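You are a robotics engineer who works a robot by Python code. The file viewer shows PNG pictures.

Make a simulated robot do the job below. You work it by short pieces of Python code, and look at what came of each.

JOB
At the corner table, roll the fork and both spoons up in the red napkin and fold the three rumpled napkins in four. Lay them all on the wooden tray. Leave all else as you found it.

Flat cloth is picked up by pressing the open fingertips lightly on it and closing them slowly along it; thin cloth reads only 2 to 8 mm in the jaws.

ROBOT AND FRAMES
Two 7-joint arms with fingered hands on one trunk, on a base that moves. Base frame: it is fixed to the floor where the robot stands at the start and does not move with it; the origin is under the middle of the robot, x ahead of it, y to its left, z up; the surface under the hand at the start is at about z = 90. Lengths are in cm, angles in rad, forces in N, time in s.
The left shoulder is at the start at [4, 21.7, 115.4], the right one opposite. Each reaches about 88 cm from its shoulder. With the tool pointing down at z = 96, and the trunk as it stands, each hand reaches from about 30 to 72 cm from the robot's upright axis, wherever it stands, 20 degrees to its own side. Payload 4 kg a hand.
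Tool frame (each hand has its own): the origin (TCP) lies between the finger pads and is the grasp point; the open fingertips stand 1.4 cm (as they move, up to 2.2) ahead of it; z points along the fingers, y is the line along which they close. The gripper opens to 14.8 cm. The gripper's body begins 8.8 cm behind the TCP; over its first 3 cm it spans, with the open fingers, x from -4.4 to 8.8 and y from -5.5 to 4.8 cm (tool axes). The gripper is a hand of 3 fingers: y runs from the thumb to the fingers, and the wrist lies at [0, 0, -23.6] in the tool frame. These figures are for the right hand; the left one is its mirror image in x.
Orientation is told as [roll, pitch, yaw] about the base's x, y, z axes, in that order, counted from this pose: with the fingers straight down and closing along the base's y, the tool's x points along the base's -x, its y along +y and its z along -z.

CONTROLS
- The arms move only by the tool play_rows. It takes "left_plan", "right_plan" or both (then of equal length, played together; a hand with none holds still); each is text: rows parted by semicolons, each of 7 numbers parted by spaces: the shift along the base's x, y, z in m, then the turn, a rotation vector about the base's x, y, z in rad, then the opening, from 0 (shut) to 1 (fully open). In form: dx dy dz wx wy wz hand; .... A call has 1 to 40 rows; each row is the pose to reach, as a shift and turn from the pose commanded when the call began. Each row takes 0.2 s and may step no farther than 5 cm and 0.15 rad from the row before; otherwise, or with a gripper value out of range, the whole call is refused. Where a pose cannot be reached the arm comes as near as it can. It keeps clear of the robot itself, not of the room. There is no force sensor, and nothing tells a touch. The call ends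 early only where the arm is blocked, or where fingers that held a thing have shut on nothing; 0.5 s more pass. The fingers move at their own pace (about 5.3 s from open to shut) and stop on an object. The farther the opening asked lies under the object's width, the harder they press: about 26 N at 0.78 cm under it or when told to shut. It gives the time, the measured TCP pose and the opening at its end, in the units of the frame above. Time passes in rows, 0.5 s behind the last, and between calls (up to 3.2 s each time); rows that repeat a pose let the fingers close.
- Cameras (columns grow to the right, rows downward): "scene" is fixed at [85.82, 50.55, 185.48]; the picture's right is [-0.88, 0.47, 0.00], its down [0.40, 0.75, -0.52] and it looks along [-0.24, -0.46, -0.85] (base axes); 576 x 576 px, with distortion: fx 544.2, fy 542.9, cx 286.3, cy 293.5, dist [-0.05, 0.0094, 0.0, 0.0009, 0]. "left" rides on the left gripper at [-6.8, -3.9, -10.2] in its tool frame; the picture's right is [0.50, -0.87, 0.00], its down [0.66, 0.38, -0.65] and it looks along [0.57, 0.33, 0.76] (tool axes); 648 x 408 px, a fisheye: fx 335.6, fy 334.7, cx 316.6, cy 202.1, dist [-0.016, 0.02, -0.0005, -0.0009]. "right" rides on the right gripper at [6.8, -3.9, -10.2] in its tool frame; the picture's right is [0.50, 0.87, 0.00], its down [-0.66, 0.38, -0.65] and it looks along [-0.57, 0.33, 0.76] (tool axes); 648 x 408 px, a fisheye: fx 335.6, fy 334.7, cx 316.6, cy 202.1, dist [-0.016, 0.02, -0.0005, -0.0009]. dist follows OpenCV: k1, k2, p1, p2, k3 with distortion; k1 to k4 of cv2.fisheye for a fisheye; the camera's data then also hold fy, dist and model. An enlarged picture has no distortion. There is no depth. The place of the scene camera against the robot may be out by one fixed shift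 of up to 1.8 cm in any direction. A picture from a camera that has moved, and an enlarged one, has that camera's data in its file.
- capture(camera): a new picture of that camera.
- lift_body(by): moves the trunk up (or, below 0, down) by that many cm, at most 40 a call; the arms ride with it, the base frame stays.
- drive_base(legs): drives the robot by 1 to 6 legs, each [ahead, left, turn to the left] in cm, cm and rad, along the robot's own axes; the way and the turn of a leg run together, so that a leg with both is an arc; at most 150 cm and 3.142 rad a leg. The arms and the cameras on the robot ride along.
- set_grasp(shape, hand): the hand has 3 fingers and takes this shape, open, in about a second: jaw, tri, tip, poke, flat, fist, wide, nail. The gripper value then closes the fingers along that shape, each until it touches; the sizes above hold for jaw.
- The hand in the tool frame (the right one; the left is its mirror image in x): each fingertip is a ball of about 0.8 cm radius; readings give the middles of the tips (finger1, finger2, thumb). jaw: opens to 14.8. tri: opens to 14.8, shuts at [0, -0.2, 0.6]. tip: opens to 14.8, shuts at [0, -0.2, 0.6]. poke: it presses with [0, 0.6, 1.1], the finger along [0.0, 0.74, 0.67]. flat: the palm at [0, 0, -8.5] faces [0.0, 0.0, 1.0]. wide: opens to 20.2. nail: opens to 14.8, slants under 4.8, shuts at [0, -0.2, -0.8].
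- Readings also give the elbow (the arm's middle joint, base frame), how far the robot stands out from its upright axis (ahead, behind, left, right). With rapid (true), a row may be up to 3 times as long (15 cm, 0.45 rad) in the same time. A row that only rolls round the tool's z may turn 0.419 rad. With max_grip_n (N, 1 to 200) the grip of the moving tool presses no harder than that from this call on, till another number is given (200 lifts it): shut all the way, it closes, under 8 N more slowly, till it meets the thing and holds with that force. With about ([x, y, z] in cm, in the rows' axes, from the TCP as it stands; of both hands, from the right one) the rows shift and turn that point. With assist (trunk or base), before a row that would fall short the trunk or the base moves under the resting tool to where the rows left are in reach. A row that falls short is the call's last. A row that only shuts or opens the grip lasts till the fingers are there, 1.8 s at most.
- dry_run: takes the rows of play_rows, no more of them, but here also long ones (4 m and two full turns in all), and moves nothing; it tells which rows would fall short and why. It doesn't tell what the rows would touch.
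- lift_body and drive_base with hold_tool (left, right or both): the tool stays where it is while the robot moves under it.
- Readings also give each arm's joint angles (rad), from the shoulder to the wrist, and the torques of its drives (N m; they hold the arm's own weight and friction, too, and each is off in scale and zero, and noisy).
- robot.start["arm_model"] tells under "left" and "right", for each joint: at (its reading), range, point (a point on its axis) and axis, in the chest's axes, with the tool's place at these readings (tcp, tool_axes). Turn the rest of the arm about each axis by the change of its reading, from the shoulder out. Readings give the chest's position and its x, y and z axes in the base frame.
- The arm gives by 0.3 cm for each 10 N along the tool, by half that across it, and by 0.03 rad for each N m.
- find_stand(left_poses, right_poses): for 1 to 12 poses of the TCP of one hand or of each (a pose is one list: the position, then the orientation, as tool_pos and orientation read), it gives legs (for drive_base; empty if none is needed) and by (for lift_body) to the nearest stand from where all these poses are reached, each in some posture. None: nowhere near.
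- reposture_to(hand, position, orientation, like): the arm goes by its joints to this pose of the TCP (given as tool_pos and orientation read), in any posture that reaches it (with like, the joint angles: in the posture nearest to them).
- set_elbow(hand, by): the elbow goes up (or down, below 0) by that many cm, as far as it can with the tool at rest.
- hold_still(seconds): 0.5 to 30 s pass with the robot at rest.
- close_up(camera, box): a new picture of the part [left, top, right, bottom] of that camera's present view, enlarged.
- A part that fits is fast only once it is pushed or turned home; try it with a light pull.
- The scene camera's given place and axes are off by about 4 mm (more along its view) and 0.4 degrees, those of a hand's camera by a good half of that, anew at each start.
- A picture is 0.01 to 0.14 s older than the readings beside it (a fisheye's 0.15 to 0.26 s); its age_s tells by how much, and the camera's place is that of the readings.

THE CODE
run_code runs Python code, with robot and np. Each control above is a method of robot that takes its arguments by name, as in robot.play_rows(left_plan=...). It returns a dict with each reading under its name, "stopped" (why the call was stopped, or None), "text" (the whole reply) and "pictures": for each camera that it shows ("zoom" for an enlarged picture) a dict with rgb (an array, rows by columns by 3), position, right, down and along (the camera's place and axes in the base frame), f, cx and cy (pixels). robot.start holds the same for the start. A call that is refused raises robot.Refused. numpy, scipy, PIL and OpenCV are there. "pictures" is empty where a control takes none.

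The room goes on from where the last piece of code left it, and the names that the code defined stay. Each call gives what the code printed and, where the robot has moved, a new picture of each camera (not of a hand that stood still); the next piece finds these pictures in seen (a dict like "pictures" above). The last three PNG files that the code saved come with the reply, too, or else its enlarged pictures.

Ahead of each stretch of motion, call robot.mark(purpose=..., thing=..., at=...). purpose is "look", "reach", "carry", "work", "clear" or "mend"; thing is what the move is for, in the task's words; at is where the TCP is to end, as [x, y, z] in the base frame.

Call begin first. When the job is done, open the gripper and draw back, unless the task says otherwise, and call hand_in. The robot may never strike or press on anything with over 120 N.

Request:
begin()

```text
The code runs in /workdir/runs/start0.
time_s: 0.0
left_tool_pos: [41.08, 32.34, 111.3]
left_orientation: [0.0, 0.002, 0.003]
left_width: 14.79
left_shape: jaw
left_fingertips: [[-7.11, 4.09, 0.55], [7.08, 4.14, 0.66], [0.01, -8.24, 0.56]]
left_joint angles: [2.059, 1.033, -1.562, 1.902, -2.103, 2.412, -1.553]
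left_joint torques: [11.69, -5.48, 6.21, -0.75, -0.01, 0.0, -0.02]
left_elbow: [22.8, 51.5, 125.4]
right_tool_pos: [45.01, -4.53, 103.92]
right_orientation: [0.0, 0.002, -0.002]
right_width: 14.79
right_shape: jaw
right_fingertips: [[7.09, 4.1, 0.57], [-7.01, 4.11, 0.59], [-0.03, -8.13, 0.59]]
right_joint angles: [1.773, 0.354, -1.442, 1.782, -2.079, 2.131, 2.293]
right_joint torques: [13.03, 0.73, 8.61, -1.11, -0.18, -0.15, -0.01]
right_elbow: [38.5, -31.5, 122.9]
trunk travel left (down, up): [-32.5, 18.1]
robot x, y, heading: [0.07, -0.11, -0.003]
stands out: [53.0, 28.0, 58.0, 37.0]
chest position: [0.5, 0.14, 115.35]
chest axes: [[1.0, 0.0, -0.0043], [0.0, 1.0, -0.0012], [0.0043, 0.0012, 1.0]]
at 0 s; pictures: scene, right, left
```

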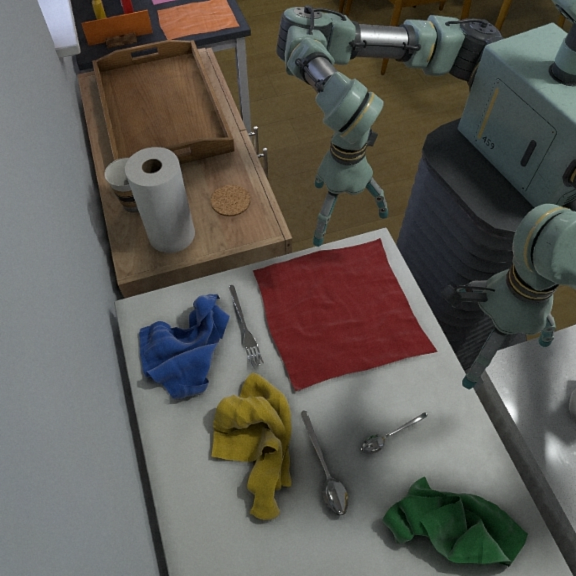

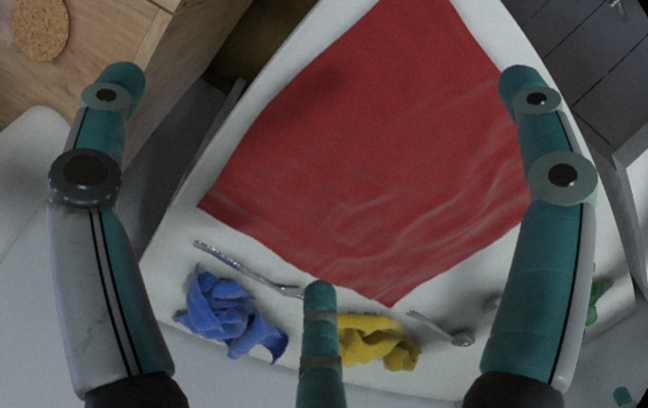

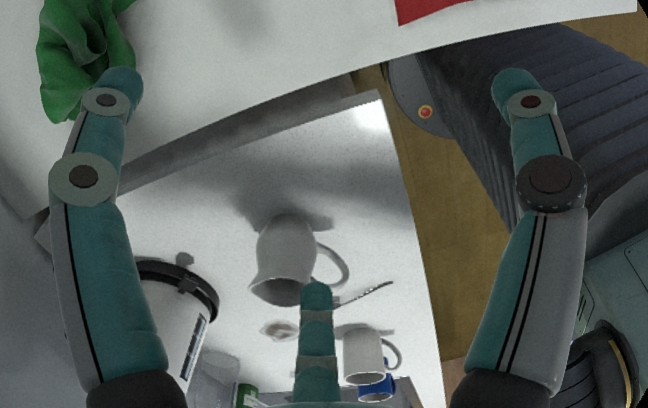

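```python
import numpy as np, cv2, json, os
from PIL import Image
print(os.getcwd())
st=robot.start
print(st.keys())
for k,v in st['pictures'].items():
    print(k,{kk:(vv if kk!='rgb' else vv.shape) for kk,vv in v.items()})
print(st['arm_model'])
print(st.get('text'))
```

```text
/workdir/runs/start0
dict_keys(['stopped', 'text', 'time_s', 'left_tool_pos', 'left_orientation', 'left_width', 'left_shape', 'left_fingertips', 'left_joint angles', 'left_joint torques', 'left_elbow', 'right_tool_pos', 'right_orientation', 'right_width', 'right_shape', 'right_fingertips', 'right_joint angles', 'right_joint torques', 'right_elbow', 'trunk travel left (down, up)', 'robot x, y, heading', 'stands out', 'chest position', 'chest axes', 'pictures', 'arm_model'])
scene {'position': array([ 85.82,  50.55, 185.48]), 'right': array([-0.8849,  0.4657,  0.    ]), 'down': array([ 0.3968,  0.7539, -0.5236]), 'along': array([-0.2439, -0.4634, -0.8519]), 'f': 544.2, 'cx': 286.3, 'cy': 293.5, 'fy': 542.9, 'dist': array([-0.05  ,  0.0094,  0.    ,  0.0009,  0.    ]), 'model': 'radial', 'age_s': 0.038, 'rgb': (576, 576, 3)}
right {'position': array([ 38.1 ,  -8.49, 114.12]), 'right': array([-0.4988,  0.8668,  0.0016]), 'down': array([0.6573, 0.3769, 0.6526]), 'along': array([ 0.565 ,  0.3266, -0.7578]), 'f': 335.6, 'cx': 316.6, 'cy': 202.1, 'fy': 334.7, 'dist': array([-0.016 ,  0.02  , -0.0005, -0.0009]), 'model': 'fisheye', 'age_s': 0.179, 'rgb': (408, 648, 3)}
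left {'position': array([ 47.92,  28.44, 121.38]), 'right': array([-0.4954, -0.8686,  0.0014]), 'down': array([-0.6563,  0.3754,  0.6543]), 'along': array([-0.5689,  0.3233, -0.7562]), 'f': 335.6, 'cx': 316.6, 'cy': 202.1, 'fy': 334.7, 'dist': array([-0.016 ,  0.02  , -0.0005, -0.0009]), 'model': 'fisheye', 'age_s': 0.195, 'rgb': (408, 648, 3)}
{'left': {'at': [2.05931, 1.03289, -1.56155, 1.90241, -2.10312, 2.41274, -1.55299], 'range': [[-1.15192, 2.96706], [-0.40143, 2.56563], [-2.56563, 2.56563], [0.03491, 2.51327], [-2.86234, 2.86234], [-2.86234, 2.86234], [-3.00197, 3.00197]], 'point': [[3.5, 14.5, 0.12], [3.5, 21.52, 0.12], [8.45, 30.92, 2.79], [22.25, 51.33, 10.26], [29.28, 46.47, 14.13], [39.94, 32.03, 20.03], [39.98, 32.04, 14.53]], 'axis': [[0.0, -1.0, -0.0012], [-0.4732, -0.0011, 0.881], [-0.4514, -0.8584, -0.2435], [0.4802, -0.0037, -0.8772], [-0.5641, 0.7644, -0.3121], [0.0079, 0.865, 0.5018], [-0.0075, -0.0018, 1.0]], 'slides': [False, False, False, False, False, False, False], 'tcp': [40.11, 32.07, -3.54], 'tool_axes': [[-1.0, -0.0043, -0.0075], [-0.0043, 1.0, 0.0017], [0.0075, 0.0018, -1.0]]}, 'right': {'at': [1.77291, 0.35465, -1.44234, 1.78163, -2.07886, 2.13192, 2.29389], 'range': [[-1.15192, 2.96706], [-0.40143, 2.56563], [-2.56563, 2.56563], [0.03491, 2.51327], [-2.86234, 2.86234], [-2.86234, 2.86234], [-3.00197, 3.00197]], 'point': [[3.5, -14.78, 0.08], [3.5, -21.8, 0.07], [13.56, -25.6, 2.17], [37.96, -31.69, 7.67], [41.85, -23.4, 9.71], [43.96, -4.85, 12.59], [44.0, -4.84, 7.09]], 'axis': [[0.0, -1.0, -0.0012], [0.2049, 0.0012, -0.9788], [0.9179, -0.3475, 0.1918], [-0.2468, -0.1213, 0.9614], [0.1119, 0.9819, 0.1526], [-0.5683, 0.6521, -0.5018], [0.0064, 0.0032, -1.0]], 'slides': [False, False, False, False, False, False, False], 'tcp': [44.11, -4.78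, -10.97], 'tool_axes': [[-1.0, 0.0023, -0.0064], [0.0023, 1.0, 0.0032], [0.0064, 0.0032, -1.0]]}}
time_s: 0.0
left_tool_pos: [41.08, 32.34, 111.3]
left_orientation: [0.0, 0.002, 0.003]
left_width: 14.79
left_shape: jaw
left_fingertips: [[-7.11, 4.09, 0.55], [7.08, 4.14, 0.66], [0.01, -8.24, 0.56]]
left_joint angles: [2.059, 1.033, -1.562, 1.902, -2.103, 2.412, -1.553]
left_joint torques: [11.69, -5.48, 6.21, -0.75, -0.01, 0.0, -0.02]
left_elbow: [22.8, 51.5, 125.4]
right_tool_pos: [45.01, -4.53, 103.92]
right_orientation: [0.0, 0.002, -0.002]
right_width: 14.79
right_shape: jaw
right_fingertips: [[7.09, 4.1, 0.57], [-7.01, 4.11, 0.59], [-0.03, -8.13, 0.59]]
right_joint angles: [1.773, 0.354, -1.442, 1.782, -2.079, 2.131, 2.293]
right_joint torques: [13.03, 0.73, 8.61, -1.11, -0.18, -0.15, -0.01]
right_elbow: [38.5, -31.5, 122.9]
trunk travel left (down, up): [-32.5, 18.1]
robot x, y, heading: [0.07, -0.11, -0.003]
stands out: [53.0, 28.0, 58.0, 37.0]
chest position: [0.5, 0.14, 115.35]
chest axes: [[1.0, 0.0, -0.0043], [0.0, 1.0, -0.0012], [0.0043, 0.0012, 1.0]]
at 0 s; pictures: none, as the robot has not moved
```

```python
lib = r'''
import numpy as np, cv2
from PIL import Image, ImageDraw
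from scipy.spatial.transform import Rotation as Rot
def ray(p,u,v):
    fx=p['f']; fy=p.get('fy',fx) or fx
    K=np.array([[fx,0,p['cx']],[0,fy,p['cy']],[0,0,1.]])
    pt=np.array([[[u,v]]],float)
    d=p.get('dist'); m=p.get('model')
    if d is None or m is None or m=='pinhole' or len(d)==0:
        x,y=(u-p['cx'])/fx,(v-p['cy'])/fy
    elif m=='fisheye':
        x,y=cv2.fisheye.undistortPoints(pt,K,np.array(d,float))[0,0]
    else:
        x,y=cv2.undistortPoints(pt,K,np.array(d,float))[0,0]
    r=x*np.array(p['right'])+y*np.array(p['down'])+np.array(p['along'])
    return r/np.linalg.norm(r)
def hit(p,u,v,z):
    r=ray(p,u,v); o=np.array(p['position'],float)
    return o+r*(z-o[2])/r[2]
def proj(p,P):
    P=np.atleast_2d(np.array(P,float))-np.array(p['position'],float)
    X=P@np.array(p['right']);Y=P@np.array(p['down']);Z=P@np.array(p['along'])
    fx=p['f']; fy=p.get('fy',fx) or fx
    d=p.get('dist'); m=p.get('model')
    if d is None or m is None or m=='pinhole' or len(d)==0:
        x=X/Z;y=Y/Z
    elif m=='fisheye':
        r=np.hypot(X,Y)+1e-12; th=np.arctan2(r,Z)
        td=th*(1+d[0]*th**2+d[1]*th**4+d[2]*th**6+d[3]*th**8)
        x=X/r*td;y=Y/r*td
    else:
        a=X/Z;b=Y/Z;r2=a*a+b*b
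        k=1+d[0]*r2+d[1]*r2**2+d[4]*r2**3
        x=a*k+2*d[2]*a*b+d[3]*(r2+2*a*a); y=b*k+d[2]*(r2+2*b*b)+2*d[3]*a*b
    return np.stack([fx*x+p['cx'],fy*y+p['cy']],-1)
def tri(obs):
    A=np.zeros((3,3));b=np.zeros(3)
    for p,u,v in obs:
        r=ray(p,u,v);M=np.eye(3)-np.outer(r,r);A+=M;b+=M@np.array(p['position'],float)
    X=np.linalg.solve(A,b)
    err=[np.linalg.norm(np.cross(X-np.array(p['position']),ray(p,u,v))) for p,u,v in obs]
    return X,err
def ortho(p,x0,x1,y0,y1,z,s=10,grid=5,name=None):
    # picture up = +x, picture left = +y
    H=int((x1-x0)*s);W=int((y1-y0)*s)
    xs=x1-(np.arange(H)+.5)/s; ys=y1-(np.arange(W)+.5)/s
    XX,YY=np.meshgrid(xs,ys,indexing='ij')
    P=np.stack([XX.ravel(),YY.ravel(),np.full(XX.size,z)],-1)
    uv=proj(p,P).astype(np.float32).reshape(H,W,2)
    im=cv2.remap(np.ascontiguousarray(p['rgb']),uv[...,0],uv[...,1],cv2.INTER_CUBIC)
    raw=im.copy()
    if grid:
        ov=im.copy()
        for x in np.arange(np.ceil(x0/grid)*grid,x1+.01,grid):
            r=int(round((x1-x)*s)); cv2.line(ov,(0,r),(W,r),(0,255,255),1)
        for y in np.arange(np.ceil(y0/grid)*grid,y1+.01,grid):
            c=int(round((y1-y)*s)); cv2.line(ov,(c,0),(c,H),(0,255,255),1)
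        im=cv2.addWeighted(ov,.3,im,.7,0)
        for x in np.arange(np.ceil(x0/grid)*grid,x1+.01,grid):
            r=int(round((x1-x)*s)); cv2.putText(im,'%g'%x,(2,r-2),0,.4,(255,0,255),1)
        for y in np.arange(np.ceil(y0/grid)*grid,y1+.01,grid):
            c=int(round((y1-y)*s)); cv2.putText(im,'%g'%y,(c+2,12),0,.4,(255,0,255),1)
    if name: Image.fromarray(im).save(name)
    return im,raw
def save(a,name,k=1):
    if isinstance(a,dict): a=a['rgb']
    if k!=1: a=cv2.resize(a,None,fx=k,fy=k,interpolation=cv2.INTER_CUBIC)
    Image.fromarray(a).save(name)
'''
open('lib.py','w').write(lib); exec(lib)
S0=st['pictures']['scene']
r=robot.close_up(camera='scene',box=[100,216,460,576]); Z1=r['pictures']['zoom']
print({k:(v if k!='rgb' else v.shape) for k,v in Z1.items()})
r=robot.close_up(camera='scene',box=[50,0,350,300]); Z2=r['pictures']['zoom']
ortho(S0,15,105,-35,70,90,s=9,name='o.png')
save(Z1,'z1.png',1.5);save(Z2,'z2.png',1.5)
```

```text
{'position': array([ 85.82,  50.55, 185.48]), 'right': array([-0.8849,  0.4657,  0.    ]), 'down': array([ 0.3968,  0.7539, -0.5236]), 'along': array([-0.2439, -0.4634, -0.8519]), 'f': 854.1, 'cx': 298.5, 'cy': 122.7, 'age_s': 0.038, 'rgb': (576, 576, 3)}
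at 0 s; pictures: o.png, z1.png, z2.png
```

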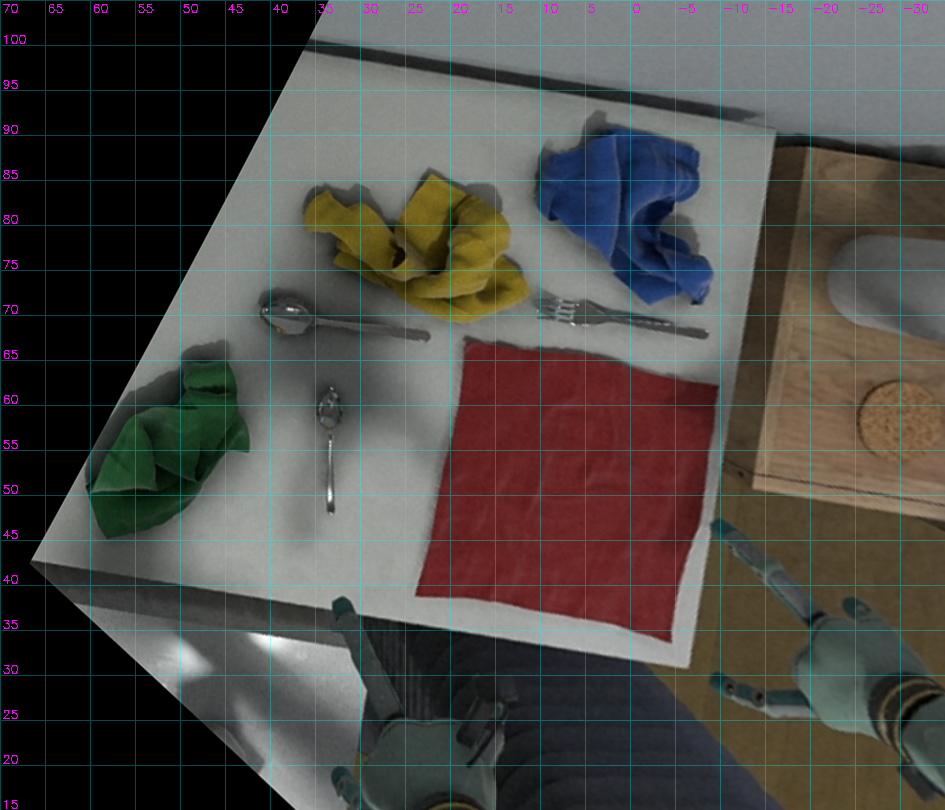

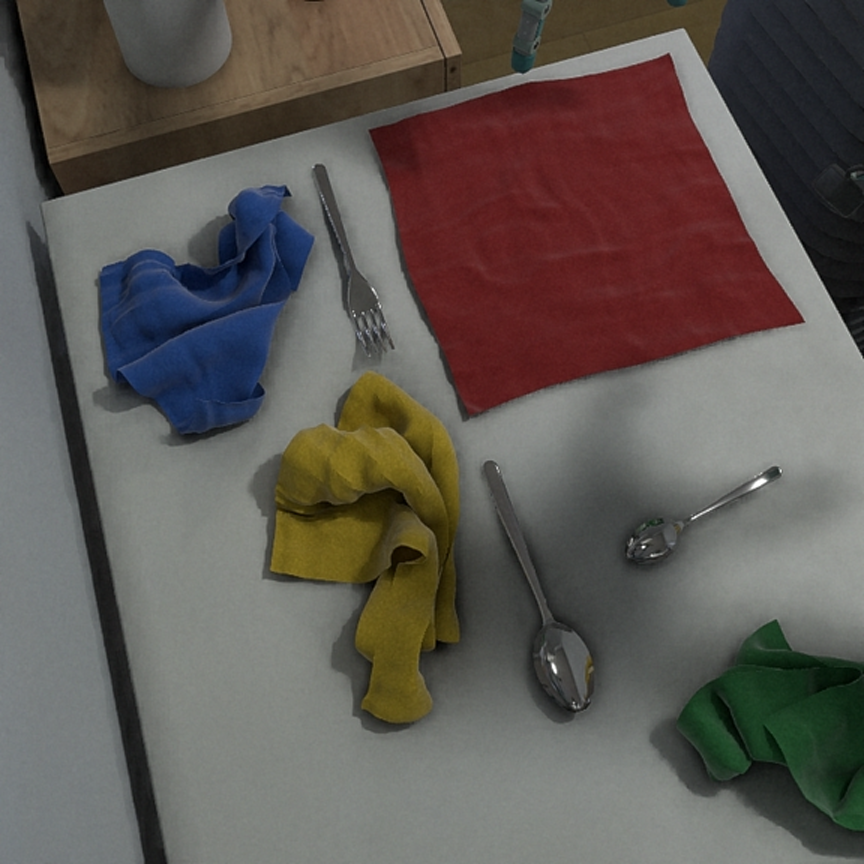

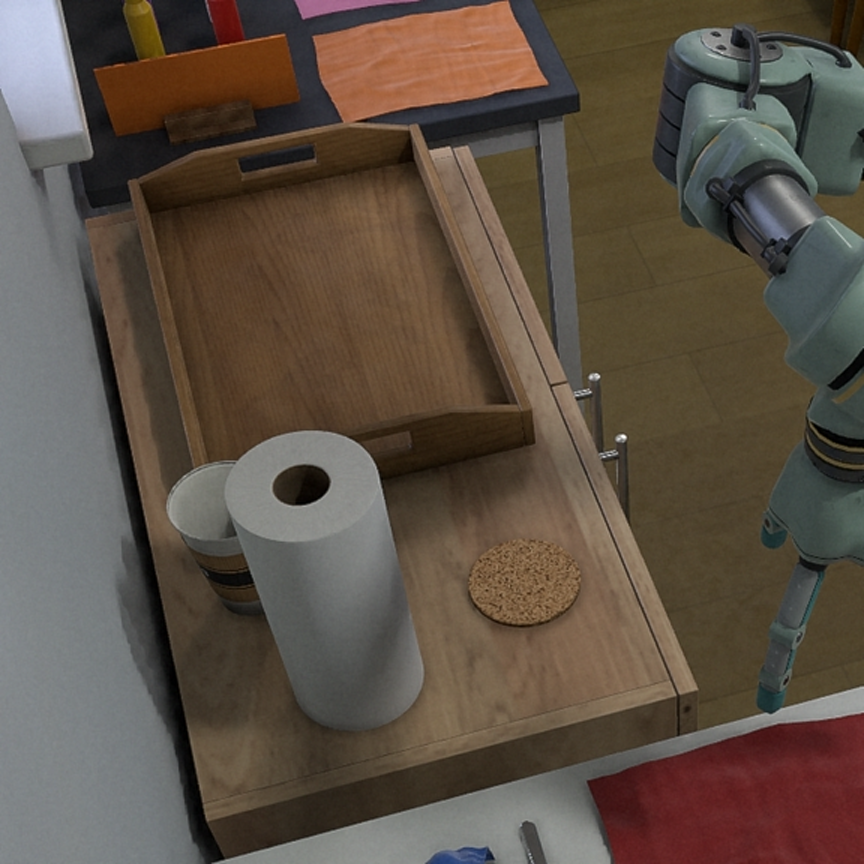

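```python
def zoom(cam,box):
    return robot.close_up(camera=cam,box=[int(b) for b in box])['pictures']['zoom']
R1=zoom('right',[130,170,430,360]); R2=zoom('right',[300,220,520,380]); L1=zoom('left',[330,0,648,200])
print({k:(v if k!='rgb' else v.shape) for k,v in R1.items()})
save(R1,'a.png',1.5);save(R2,'b.png',1.5);save(L1,'c.png',1.5)
```

```text
{'position': array([ 38.1 ,  -8.49, 114.12]), 'right': array([-0.4988,  0.8668,  0.0016]), 'down': array([0.6573, 0.3769, 0.6526]), 'along': array([ 0.565 ,  0.3266, -0.7578]), 'f': 607.1, 'cx': 415.1, 'cy': 180.5, 'age_s': 0.179, 'rgb': (648, 648, 3)}
at 0 s; pictures: a.png, b.png, c.png
```

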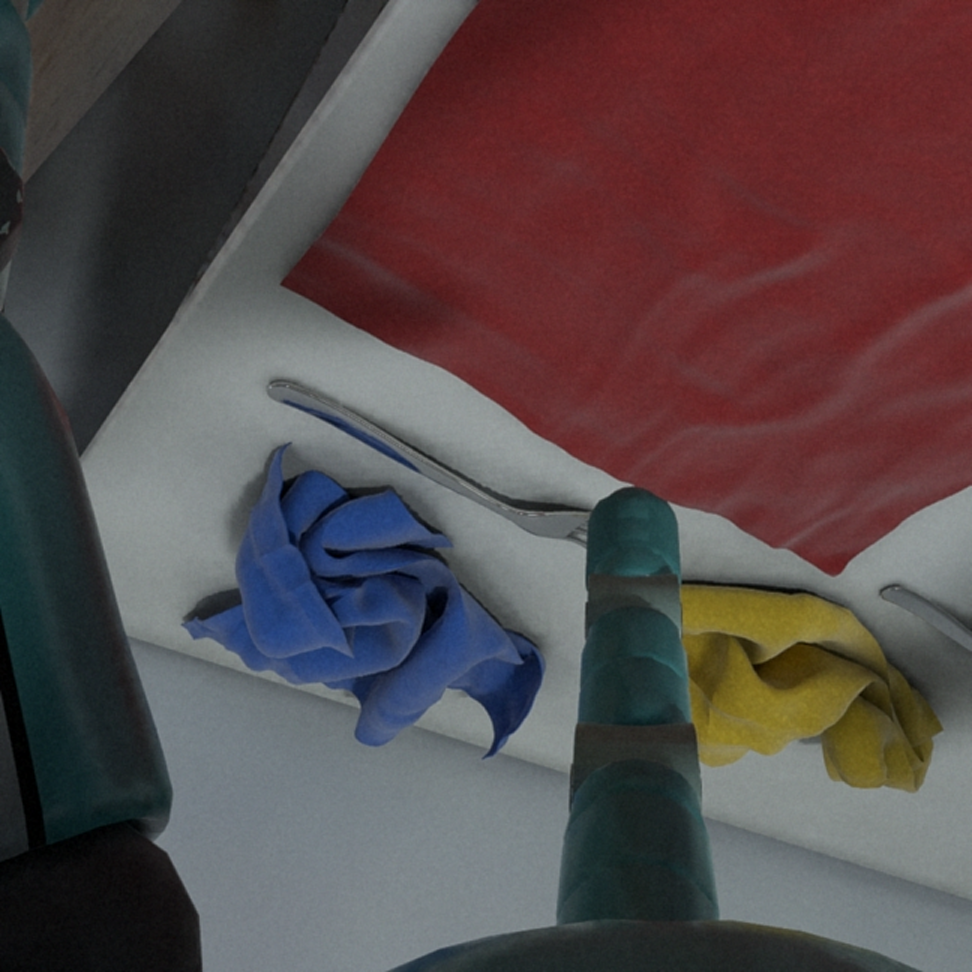

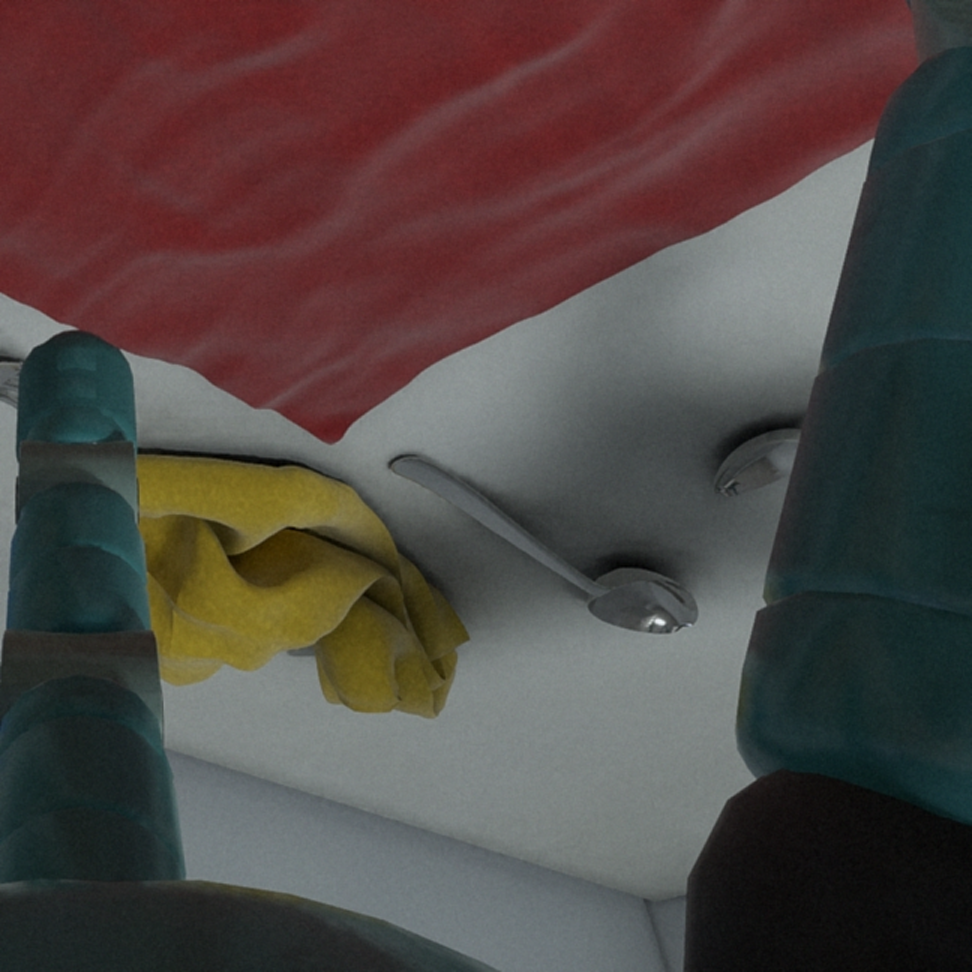

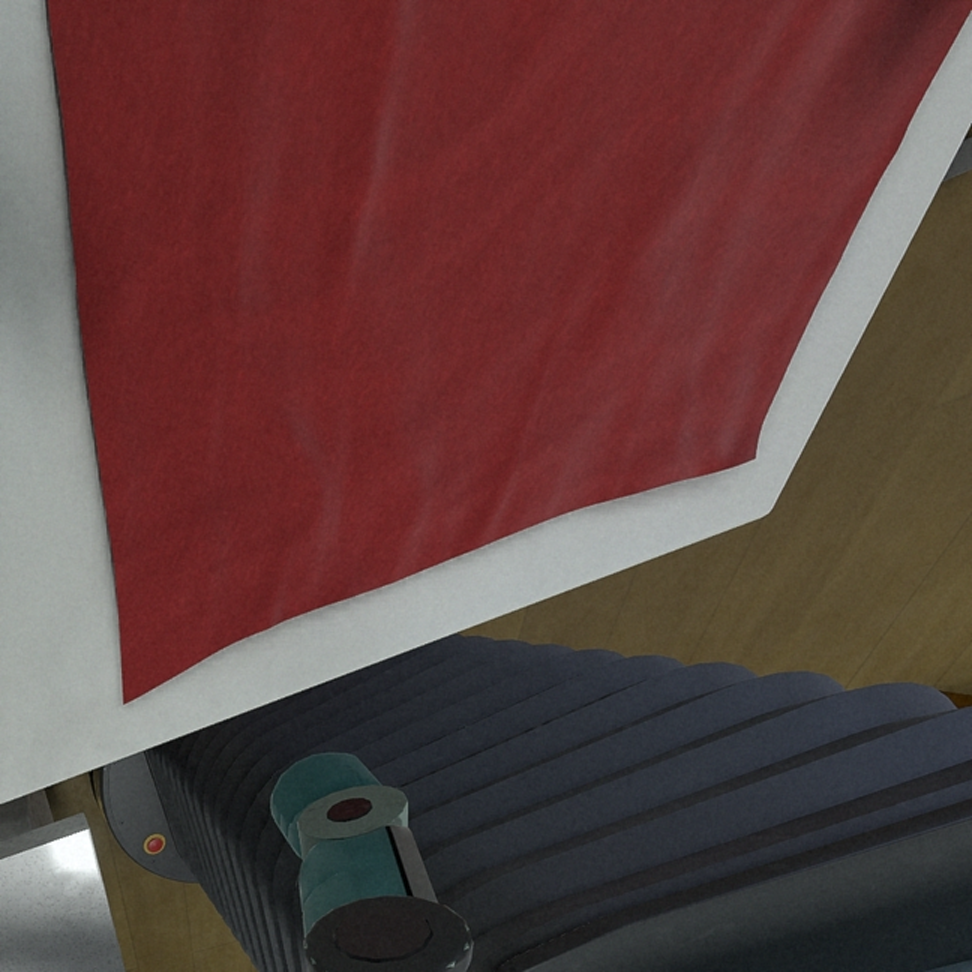

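```python
def Rtool(o):
    return Rot.from_euler('xyz',o).as_matrix()@np.diag([-1.,1,-1])
def tips(r,h):
    R=Rtool(r[h+'_orientation']); return np.array(r[h+'_tool_pos'])+np.array(r[h+'_fingertips'])@R.T
ZA=zoom('scene',[290,150,410,270]); ZB=zoom('scene',[440,280,570,410])
for Z,h,n in((ZA,'right','a.png'),(ZB,'left','b.png')):
    im=cv2.resize(Z['rgb'],None,fx=1.5,fy=1.5,interpolation=cv2.INTER_CUBIC)
    T=tips(st,h); uv=proj(Z,T); print(h,T,uv*1.5)
    for (u,v),t in zip(uv,T):
        rad=0.8*Z['f']/((t-Z['position'])@Z['along'])*1.5
        cv2.circle(im,(int(u*1.5),int(v*1.5)),int(rad),(255,0,0),1)
    save(im,n)
def P15(u,v): return ((u+.5)/1.5-.5,(v+.5)/1.5-.5)
C=[((669,54),L1,(756,458)),((805,322),L1,(123,705)),((684,29),L1,(771,514)),((369,130),R1,(281,285)),((472,416),R1,(836,577)),((318,165),R1,(268,386)),((490,461),R1,(880,592))]
for a,c,b in C:
    X,e=tri([(Z1,*P15(*a)),(c,*P15(*b))]); print(X.round(2),np.round(e,2))
```

```text
right [[ 37.92708836  -0.41582596 103.36418113]
 [ 52.02701196  -0.43402582 103.31598119]
 [ 45.02255989 -12.66004138 103.32994118]] [[663.02836908 499.82924579]
 [210.03929493 695.79857674]
 [212.14957999 291.7891955 ]]
left [[ 48.17658381  36.45130822 110.73578111]
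 [ 33.98630605  36.45873748 110.65416131]
 [ 41.09360003  24.10000372 110.74002112]] [[188.40524528 694.95001418]
 [671.51989817 432.18770867]
 [107.55222009 151.49613273]]
[34.07 -4.11 90.23] [0.32 0.32]
[40.09 24.87 92.87] [0.1 0.1]
[30.66 -6.55 89.28] [0.31 0.31]
[62.17 -8.67 90.89] [0.49 0.49]
[66.78 19.13 91.29] [0.36 0.36]
[67.71 -7.59 90.69] [0.45 0.45]
[67.32 22.65 90.73] [0.16 0.16]
at 0 s; pictures: a.png, b.png
```

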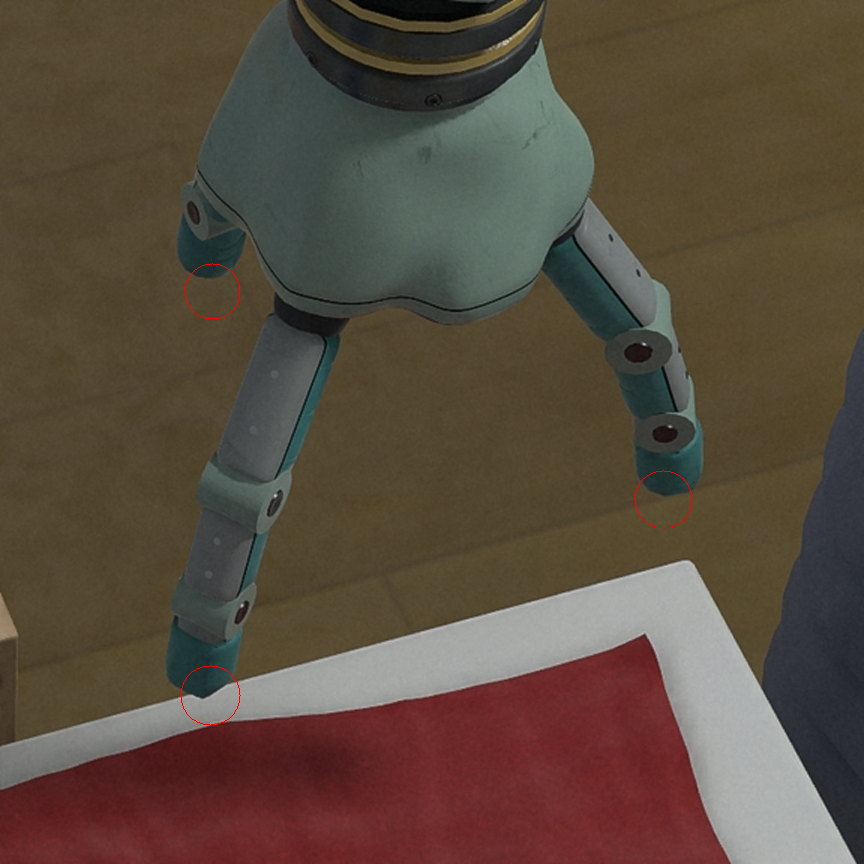

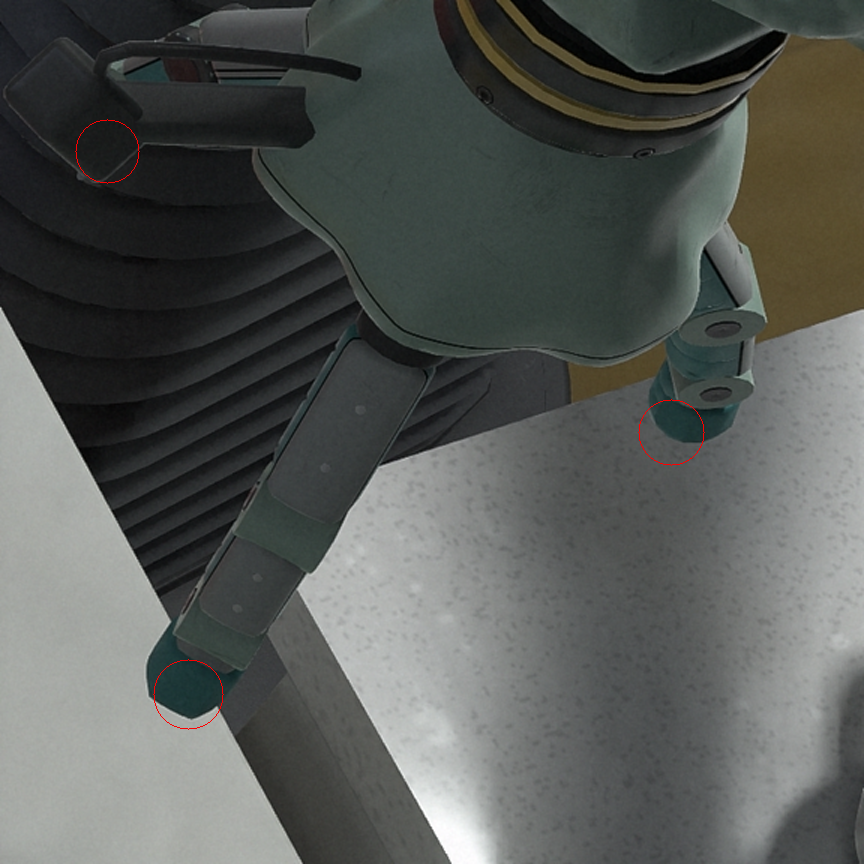

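```python
ims=[]
for h in('right','left'):
    p=st['pictures'][h]
    im=cv2.resize(p['rgb'],None,fx=2,fy=2,interpolation=cv2.INTER_CUBIC)
    T=tips(st,h); uv=proj(p,T)
    for (u,v),t in zip(uv,T):
        rad=0.8*p['f']/np.linalg.norm(t-p['position'])*2
        cv2.circle(im,(int(u*2+.5),int(v*2+.5)),int(rad),(255,0,0),1)
    save(im,h+'.png')
```

```text
at 0 s; pictures: right.png, left.png
```

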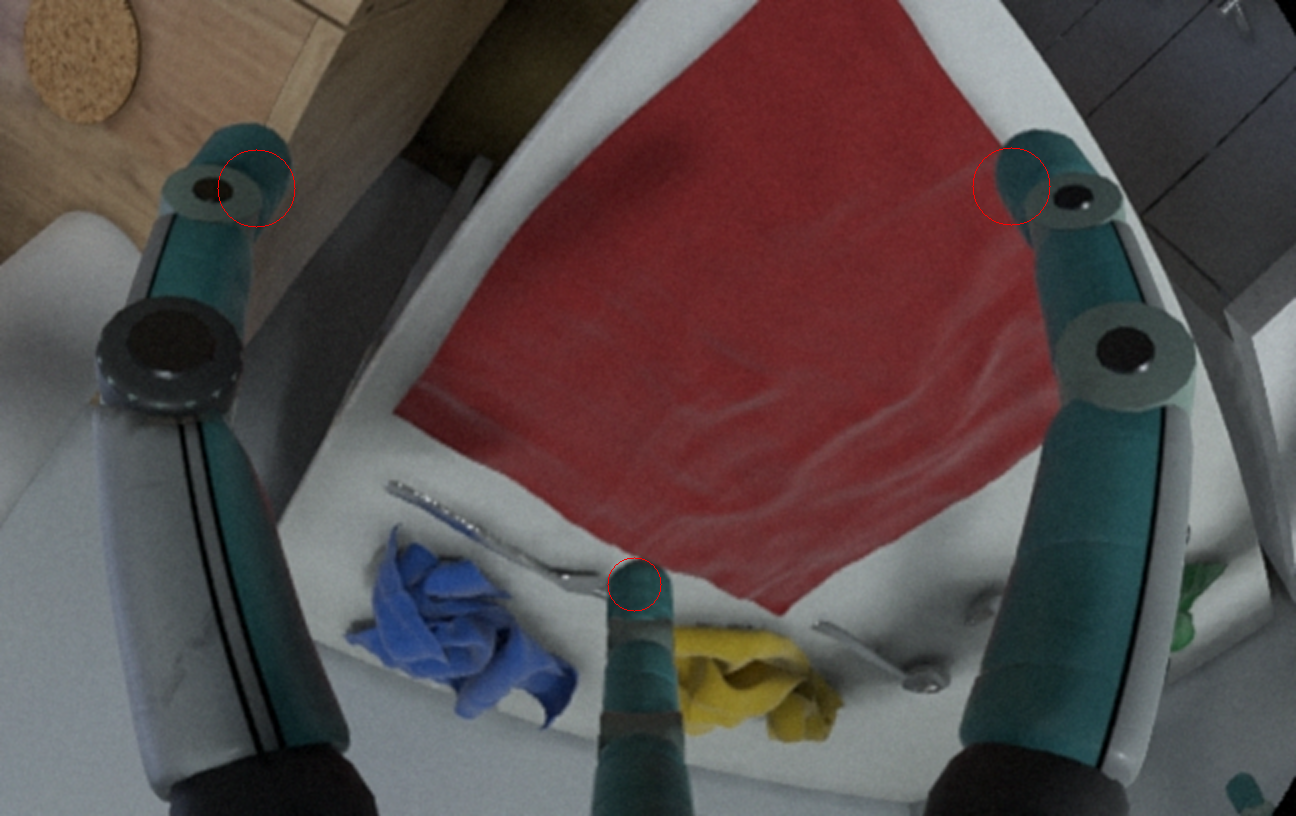

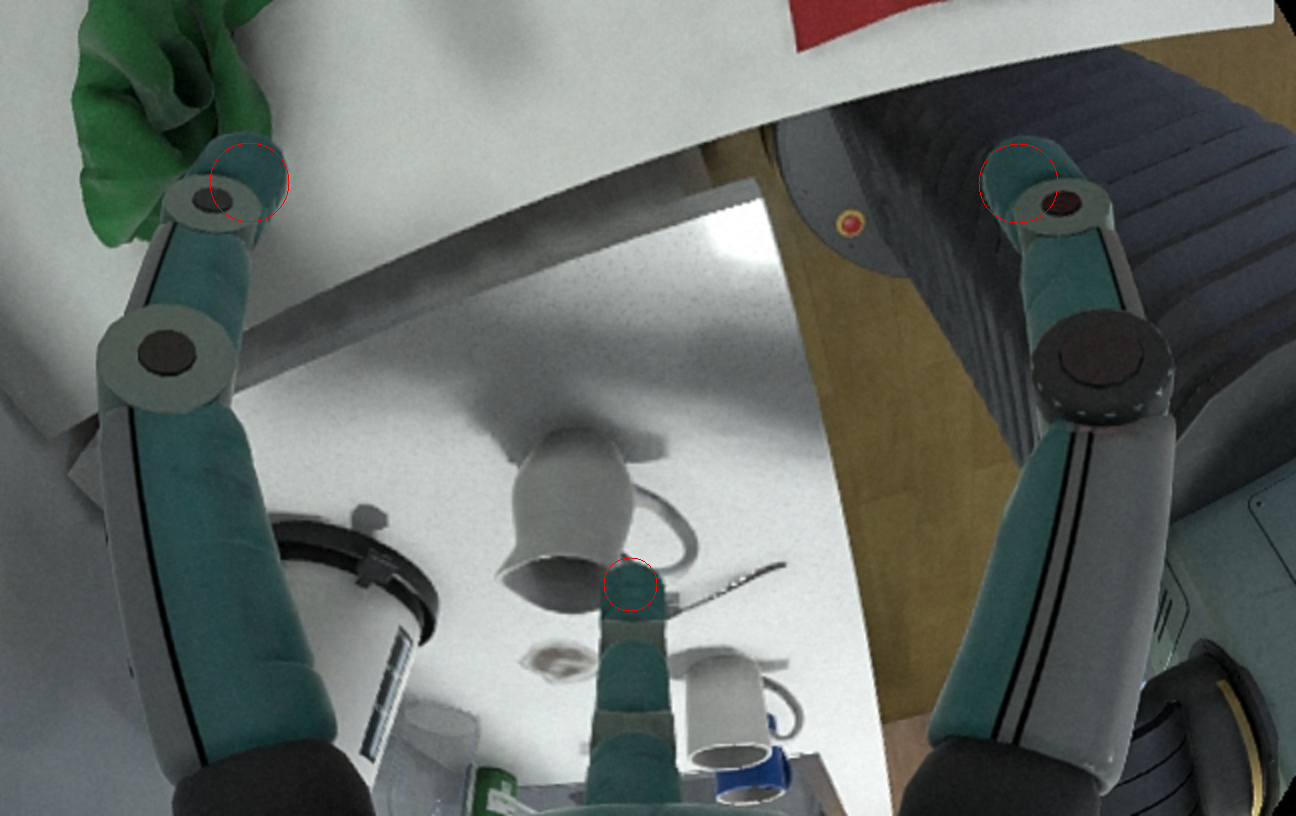

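```python
def gam(a,g=0.6): return (255*(a/255.)**g).astype(np.uint8)
A=zoom('left',[280,0,500,200]); B=zoom('right',[120,0,330,230]); Cc=zoom('scene',[370,130,576,420])
save(gam(A['rgb']),'a.png',1.4);save(gam(B['rgb']),'b.png',1.4);save(gam(Cc['rgb']),'c.png',1.4)
```

```text
at 0 s; pictures: a.png, b.png, c.png
```

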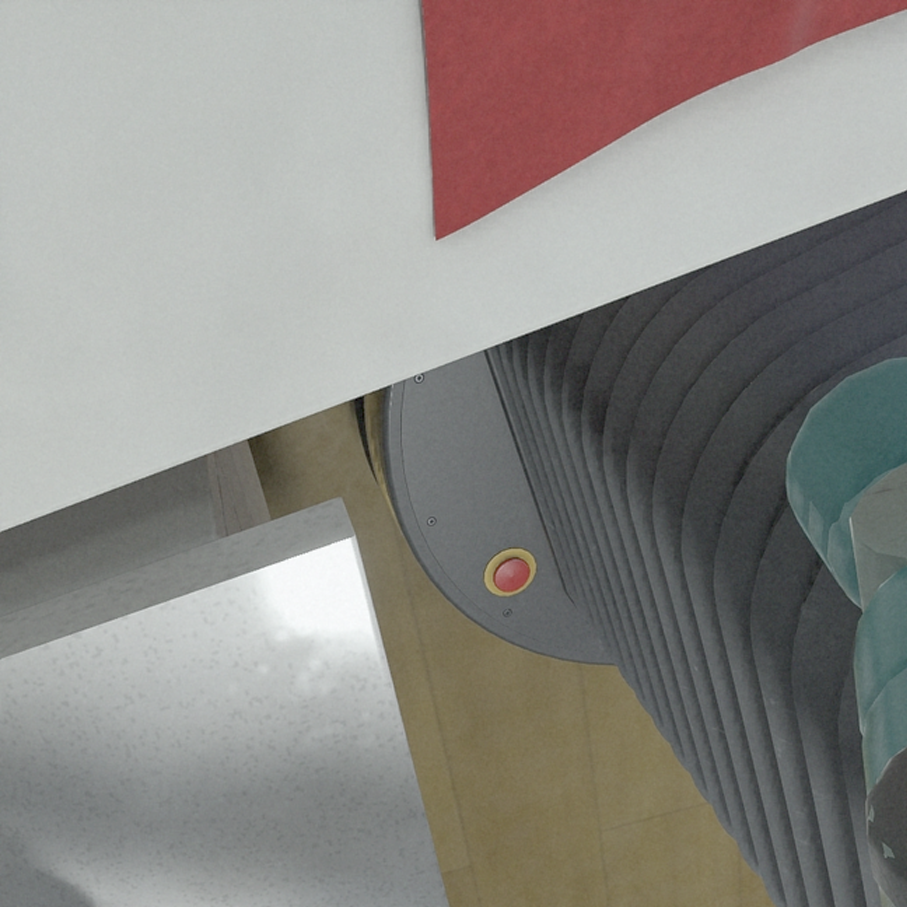

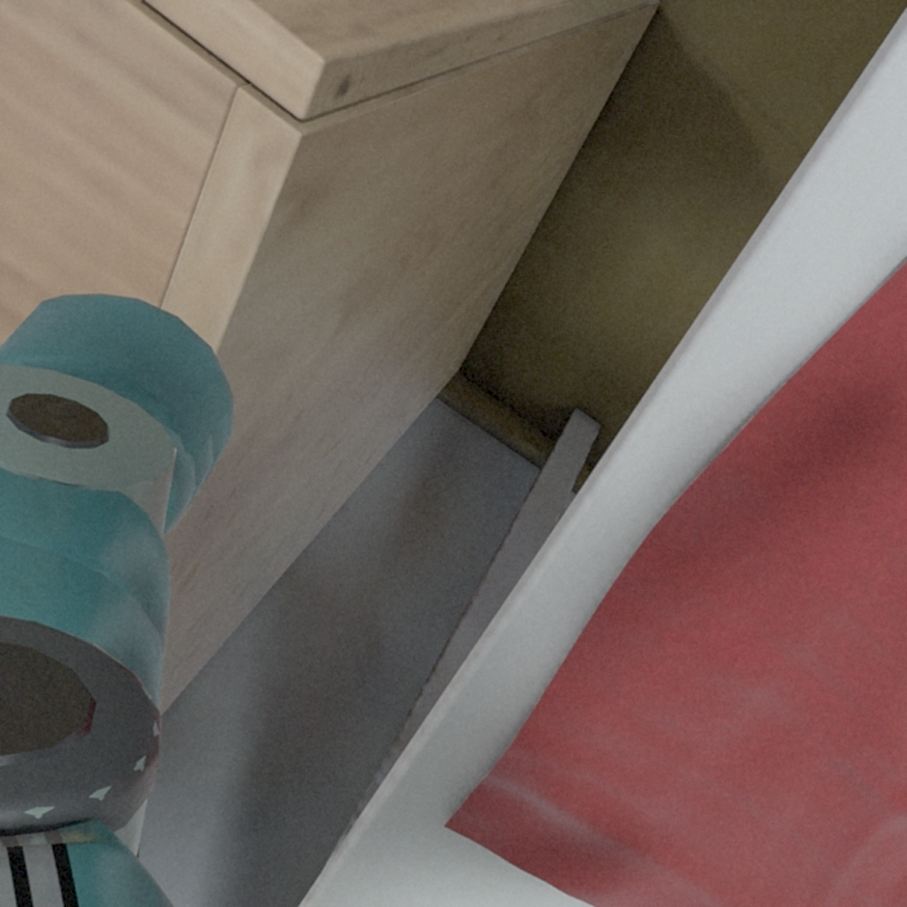

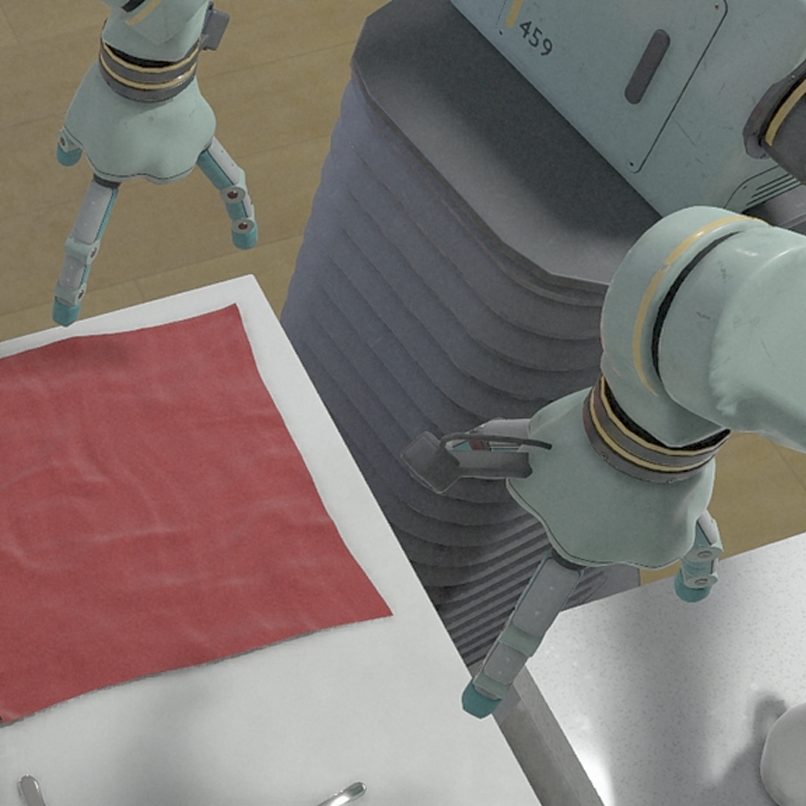

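```python
from scipy.optimize import least_squares
def P14(u,v): return ((u+.5)/1.4-.5,(v+.5)/1.4-.5)
def adj(p,c):
    q=dict(p); R=np.stack([p['right'],p['down'],p['along']],1).astype(float)
    U,_,Vt=np.linalg.svd(R); R=U@Vt
    q['position']=np.array(p['position'])+R@c[:3]
    R2=R@Rot.from_rotvec(c[3:]).as_matrix()
    q['right'],q['down'],q['along']=R2[:,0],R2[:,1],R2[:,2]
    return q
def P2(u,v): return ((u+.5)/2-.5,(v+.5)/2-.5)
TR=tips(st,'right');TL=tips(st,'left')
# points: name -> (z prior above table, sigma, observations)
pts={'nr':(0.3,0.15,[('scene',Z1,P15(669,54)),('left',L1,P15(756,458))]),
 'nl':(0.3,0.15,[('scene',Z1,P15(805,322)),('left',L1,P15(123,705))]),
 'tc':(0.0,0.05,[('scene',Z1,P15(684,29)),('left',L1,P15(771,514))]),
 'fr':(0.3,0.15,[('scene',Z1,P15(369,130)),('right',R1,P15(281,285))]),
 'fl':(0.5,0.3,[('scene',Z1,P15(472,416)),('right',R1,P15(836,577))]),
 'fork':(0.3,0.15,[('scene',Z1,P15(318,165)),('right',R1,P15(268,386))]),
 'spoon':(0.3,0.15,[('scene',Z1,P15(490,461)),('right',R1,P15(880,592))])}
fixed=[('scene',ZA,P15(669,464),TR[0],.15),('scene',ZA,P15(202,666),TR[1],.15),('scene',ZA,P15(211,248),TR[2],.15),
       ('scene',ZB,P15(188,682),TL[0],.15),('scene',ZB,P15(692,407),TL[1],.15),
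       ('right',st['pictures']['right'],P2(253,170),TR[2],.12),('right',st['pictures']['right'],P2(1035,175),TR[0],.12),('right',st['pictures']['right'],P2(640,586),TR[1],.12),
       ('left',st['pictures']['left'],P2(250,178),TL[1],.12),('left',st['pictures']['left'],P2(1019,181),TL[2],.12),('left',st['pictures']['left'],P2(632,586),TL[0],.12)]
for f_ in fixed[-3:]: print(proj(f_[1],f_[3])*2)
```

```text
[[630.48408792 584.11086295]]
[[1018.09200694  183.090751  ]]
[[249.066378   181.61721835]]
at 0 s; pictures: none, as the robot has not moved
```

```python
fixed[-3]=('left',st['pictures']['left'],P2(250,178),TL[0],.12); fixed[-1]=('left',st['pictures']['left'],P2(632,586),TL[1],.12)
names=list(pts)
def perp(p,uv,X):
    r=ray(p,*uv); d=X-p['position']; return np.cross(d,r)
def res(x):
    c={'scene':x[0:6],'right':x[6:12],'left':x[12:18]}; zt=x[18]; out=[]
    out+=list(c['scene'][:3]/1.0)+list(c['scene'][3:]/0.005)
    for h in('right','left'): out+=list(c[h][:3]/0.2)+list(c[h][3:]/0.0035)
    out.append((zt-90)/0.7)
    for i,n in enumerate(names):
        X=x[19+3*i:22+3*i]; dz,s,obs=pts[n]
        out.append((X[2]-zt-dz)/s)
        for cam,p,uv in obs: out+=list(perp(adj(p,c[cam]),uv,X)/0.1)
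    for cam,p,uv,X,s in fixed: out+=list(perp(adj(p,c[cam]),uv,X)/s)
    return np.array(out)
x0=np.concatenate([np.zeros(18),[90]]+[hit(pts[n][2][0][1],*pts[n][2][0][2],90.3) for n in names])
sol=least_squares(res,x0); x=sol.x
cov=np.linalg.inv(sol.jac.T@sol.jac)
print('cost',sol.cost,'zt',x[18],np.sqrt(cov[18,18]))
CAL={'scene':x[0:6],'right':x[6:12],'left':x[12:18]}
for k in CAL: print(k,CAL[k].round(4))
for i,n in enumerate(names): print(n,x[19+3*i:22+3*i].round(2))
Bc=adj(B,CAL['right']); Z2c=adj(Z2,CAL['scene']); Ac=adj(A,CAL['left'])
print('far leg',hit(Bc,*P14(578,408),0),hit(Bc,*P14(600,427),0))
print('cab floor',hit(Bc,*P14(658,3),0),hit(Bc,*P14(458,372),0))
print('cab corner',tri([(Bc,*P14(324,62)),(Z2c,*P15(697,689))]))
print('counter base',hit(Ac,*P14(250,440),0))
```

```text
cost 12.40040582054914 zt 90.22138389246027 0.1514081076511845
scene [ 3.2020e-01  4.0030e-01  1.2976e+00 -3.8000e-03 -8.0000e-04 -2.0000e-03]
right [-1.743e-01  1.231e-01  3.552e-01 -6.000e-04  1.000e-04 -2.700e-03]
left [ 0.0094 -0.0027  0.0733  0.0002 -0.002  -0.0012]
nr [34.6  -3.17 90.59]
nl [39.44 24.69 90.52]
tc [31.57 -5.1  90.22]
fr [62.42 -8.27 90.52]
fl [67.   19.46 90.99]
fork [67.88 -7.16 90.43]
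spoon [67.51 22.95 90.5 ]
far leg [ 86.02463954 -12.51630117   0.        ] [86.76861016 -9.6167111   0.        ]
cab floor [ 49.31502222 -19.12834587   0.        ] [ 88.91730438 -25.17867644   0.        ]
cab corner (array([ 47.43391455, -19.05981264,  79.9103087 ]), [np.float64(0.061677487103900024), np.float64(0.0616774871039141)])
counter base [6.34292647e+00 3.78809524e+01 1.42108547e-14]
at 0 s; pictures: none, as the robot has not moved
```

```python
Z1c=adj(Z1,CAL['scene'])
ZT=90.2
a=hit(Z1c,*P15(684,29),ZT); b=hit(Z1c,*P15(864,362),ZT); c=hit(Z1c,*P15(43,204),ZT); d=hit(Z1c,*P15(146,863),ZT)
print(a,b,c,d, np.arctan2(*(c-a)[[1,0]]), np.arctan2(*(b-a)[[1,0]])-np.pi/2,np.arctan2(*(d-c)[[1,0]])-np.pi/2)
lib2=r'''
TH=-0.158; TO=np.array([31.6,-5.1,90.2])
RT=Rot.from_rotvec([0,0,TH]).as_matrix()
def T2B(p): return np.array(p,float)@RT.T+TO
def B2T(p): return (np.array(p,float)-TO)@RT
def zoom(cam,box):
    return adj(robot.close_up(camera=cam,box=[int(round(b)) for b in box])['pictures']['zoom'],CAL[cam])
def cap(cam):
    return adj(robot.capture(camera=cam)['pictures'][cam],CAL[cam])
def thit(p,u,v,h=0.3): return B2T(hit(p,u,v,TO[2]+h))
def tzoom(u0,u1,v0,v1,h=0,cam='scene',p=None):
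    p=p or (S0c if cam=='scene' else cap(cam))
    uv=proj(p,T2B([[u,v,h] for u in(u0,u1) for v in(v0,v1)]))
    H,W=p['rgb'].shape[:2]
    l,t=np.maximum(uv.min(0),0); r,b=np.minimum(uv.max(0),[W,H])
    return zoom(cam,[l,t,r,b])
def tortho(ps,u0,u1,v0,v1,h=0.3,s=20,grid=5,name=None,g=0.75,marks=()):
    if isinstance(ps,dict): ps=[ps]
    H=int((u1-u0)*s);W=int((v1-v0)*s)
    us=u1-(np.arange(H)+.5)/s; vs=v1-(np.arange(W)+.5)/s
    UU,VV=np.meshgrid(us,vs,indexing='ij')
    P=T2B(np.stack([UU.ravel(),VV.ravel(),np.full(UU.size,h)],-1))
    im=np.zeros((H,W,3),np.uint8); best=np.full((H,W),-1.)
    for p in ps:
        uv=proj(p,P).astype(np.float32).reshape(H,W,2)
        hh,ww=p['rgb'].shape[:2]
        m=np.minimum(np.minimum(uv[...,0],ww-1-uv[...,0]),np.minimum(uv[...,1],hh-1-uv[...,1]))
        w=cv2.remap(np.ascontiguousarray(p['rgb']),uv[...,0],uv[...,1],cv2.INTER_CUBIC)
        k=m>best; im[k]=w[k]; best[k]=m[k]
    raw=im.copy(); im=(255*(im/255.)**g).astype(np.uint8)
    if grid:
        ov=im.copy()
        U=np.arange(np.ceil(u0/grid)*grid,u1+.01,grid);V=np.arange(np.ceil(v0/grid)*grid,v1+.01,grid)
        for x in U: r=int(round((u1-x)*s)); cv2.line(ov,(0,r),(W,r),(0,255,255),1)
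        for y in V: c=int(round((v1-y)*s)); cv2.line(ov,(c,0),(c,H),(0,255,255),1)
        im=cv2.addWeighted(ov,.25,im,.75,0)
        for x in U: r=int(round((u1-x)*s)); cv2.putText(im,'u%g'%x,(2,r-2),0,.45,(255,0,255),1)
        for y in V: c=int(round((v1-y)*s)); cv2.putText(im,'v%g'%y,(c+2,12),0,.45,(255,0,255),1)
    for m in marks:
        cv2.circle(im,(int((v1-m[1])*s),int((u1-m[0])*s)),int(0.8*s) if len(m)<4 else int(m[3]*s),(255,255,255),1)
    if name: Image.fromarray(im).save(name)
    return raw
def top(u0,u1,v0,v1,h=0.3,s=None,n=2,name='top.png',grid=5,marks=()):
    s=s or int(1000/max(u1-u0,v1-v0))
    ps=[]
    U=np.linspace(u0,u1,n+1);V=np.linspace(v0,v1,n+1)
    for i in range(n):
        for j in range(n):
            try: ps.append(tzoom(U[i],U[i+1],V[j],V[j+1],h))
            except Exception as e: pass
    raw=tortho(ps,u0,u1,v0,v1,h,s,grid,name,marks=marks)
    return ps,raw
'''
open('lib2.py','w').write(lib2); exec(lib2)
S0c=adj(S0,CAL['scene'])
ps,raw=top(-3,62,-3,75,n=3,s=15)
ps2,_=top(8,45,0,50,n=2,s=25,name='top2.png',h=0.6)
```

```text
[31.57066893 -5.11750669 90.2       ] [37.23949121 29.55808873 90.2       ] [ 90.23150178 -14.55863923  90.2       ] [100.09573864  36.304978    90.2       ] -0.15957595298000837 -0.16204811515428186 -0.19155710953412575
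at 0 s; pictures: top.png, top2.png
```

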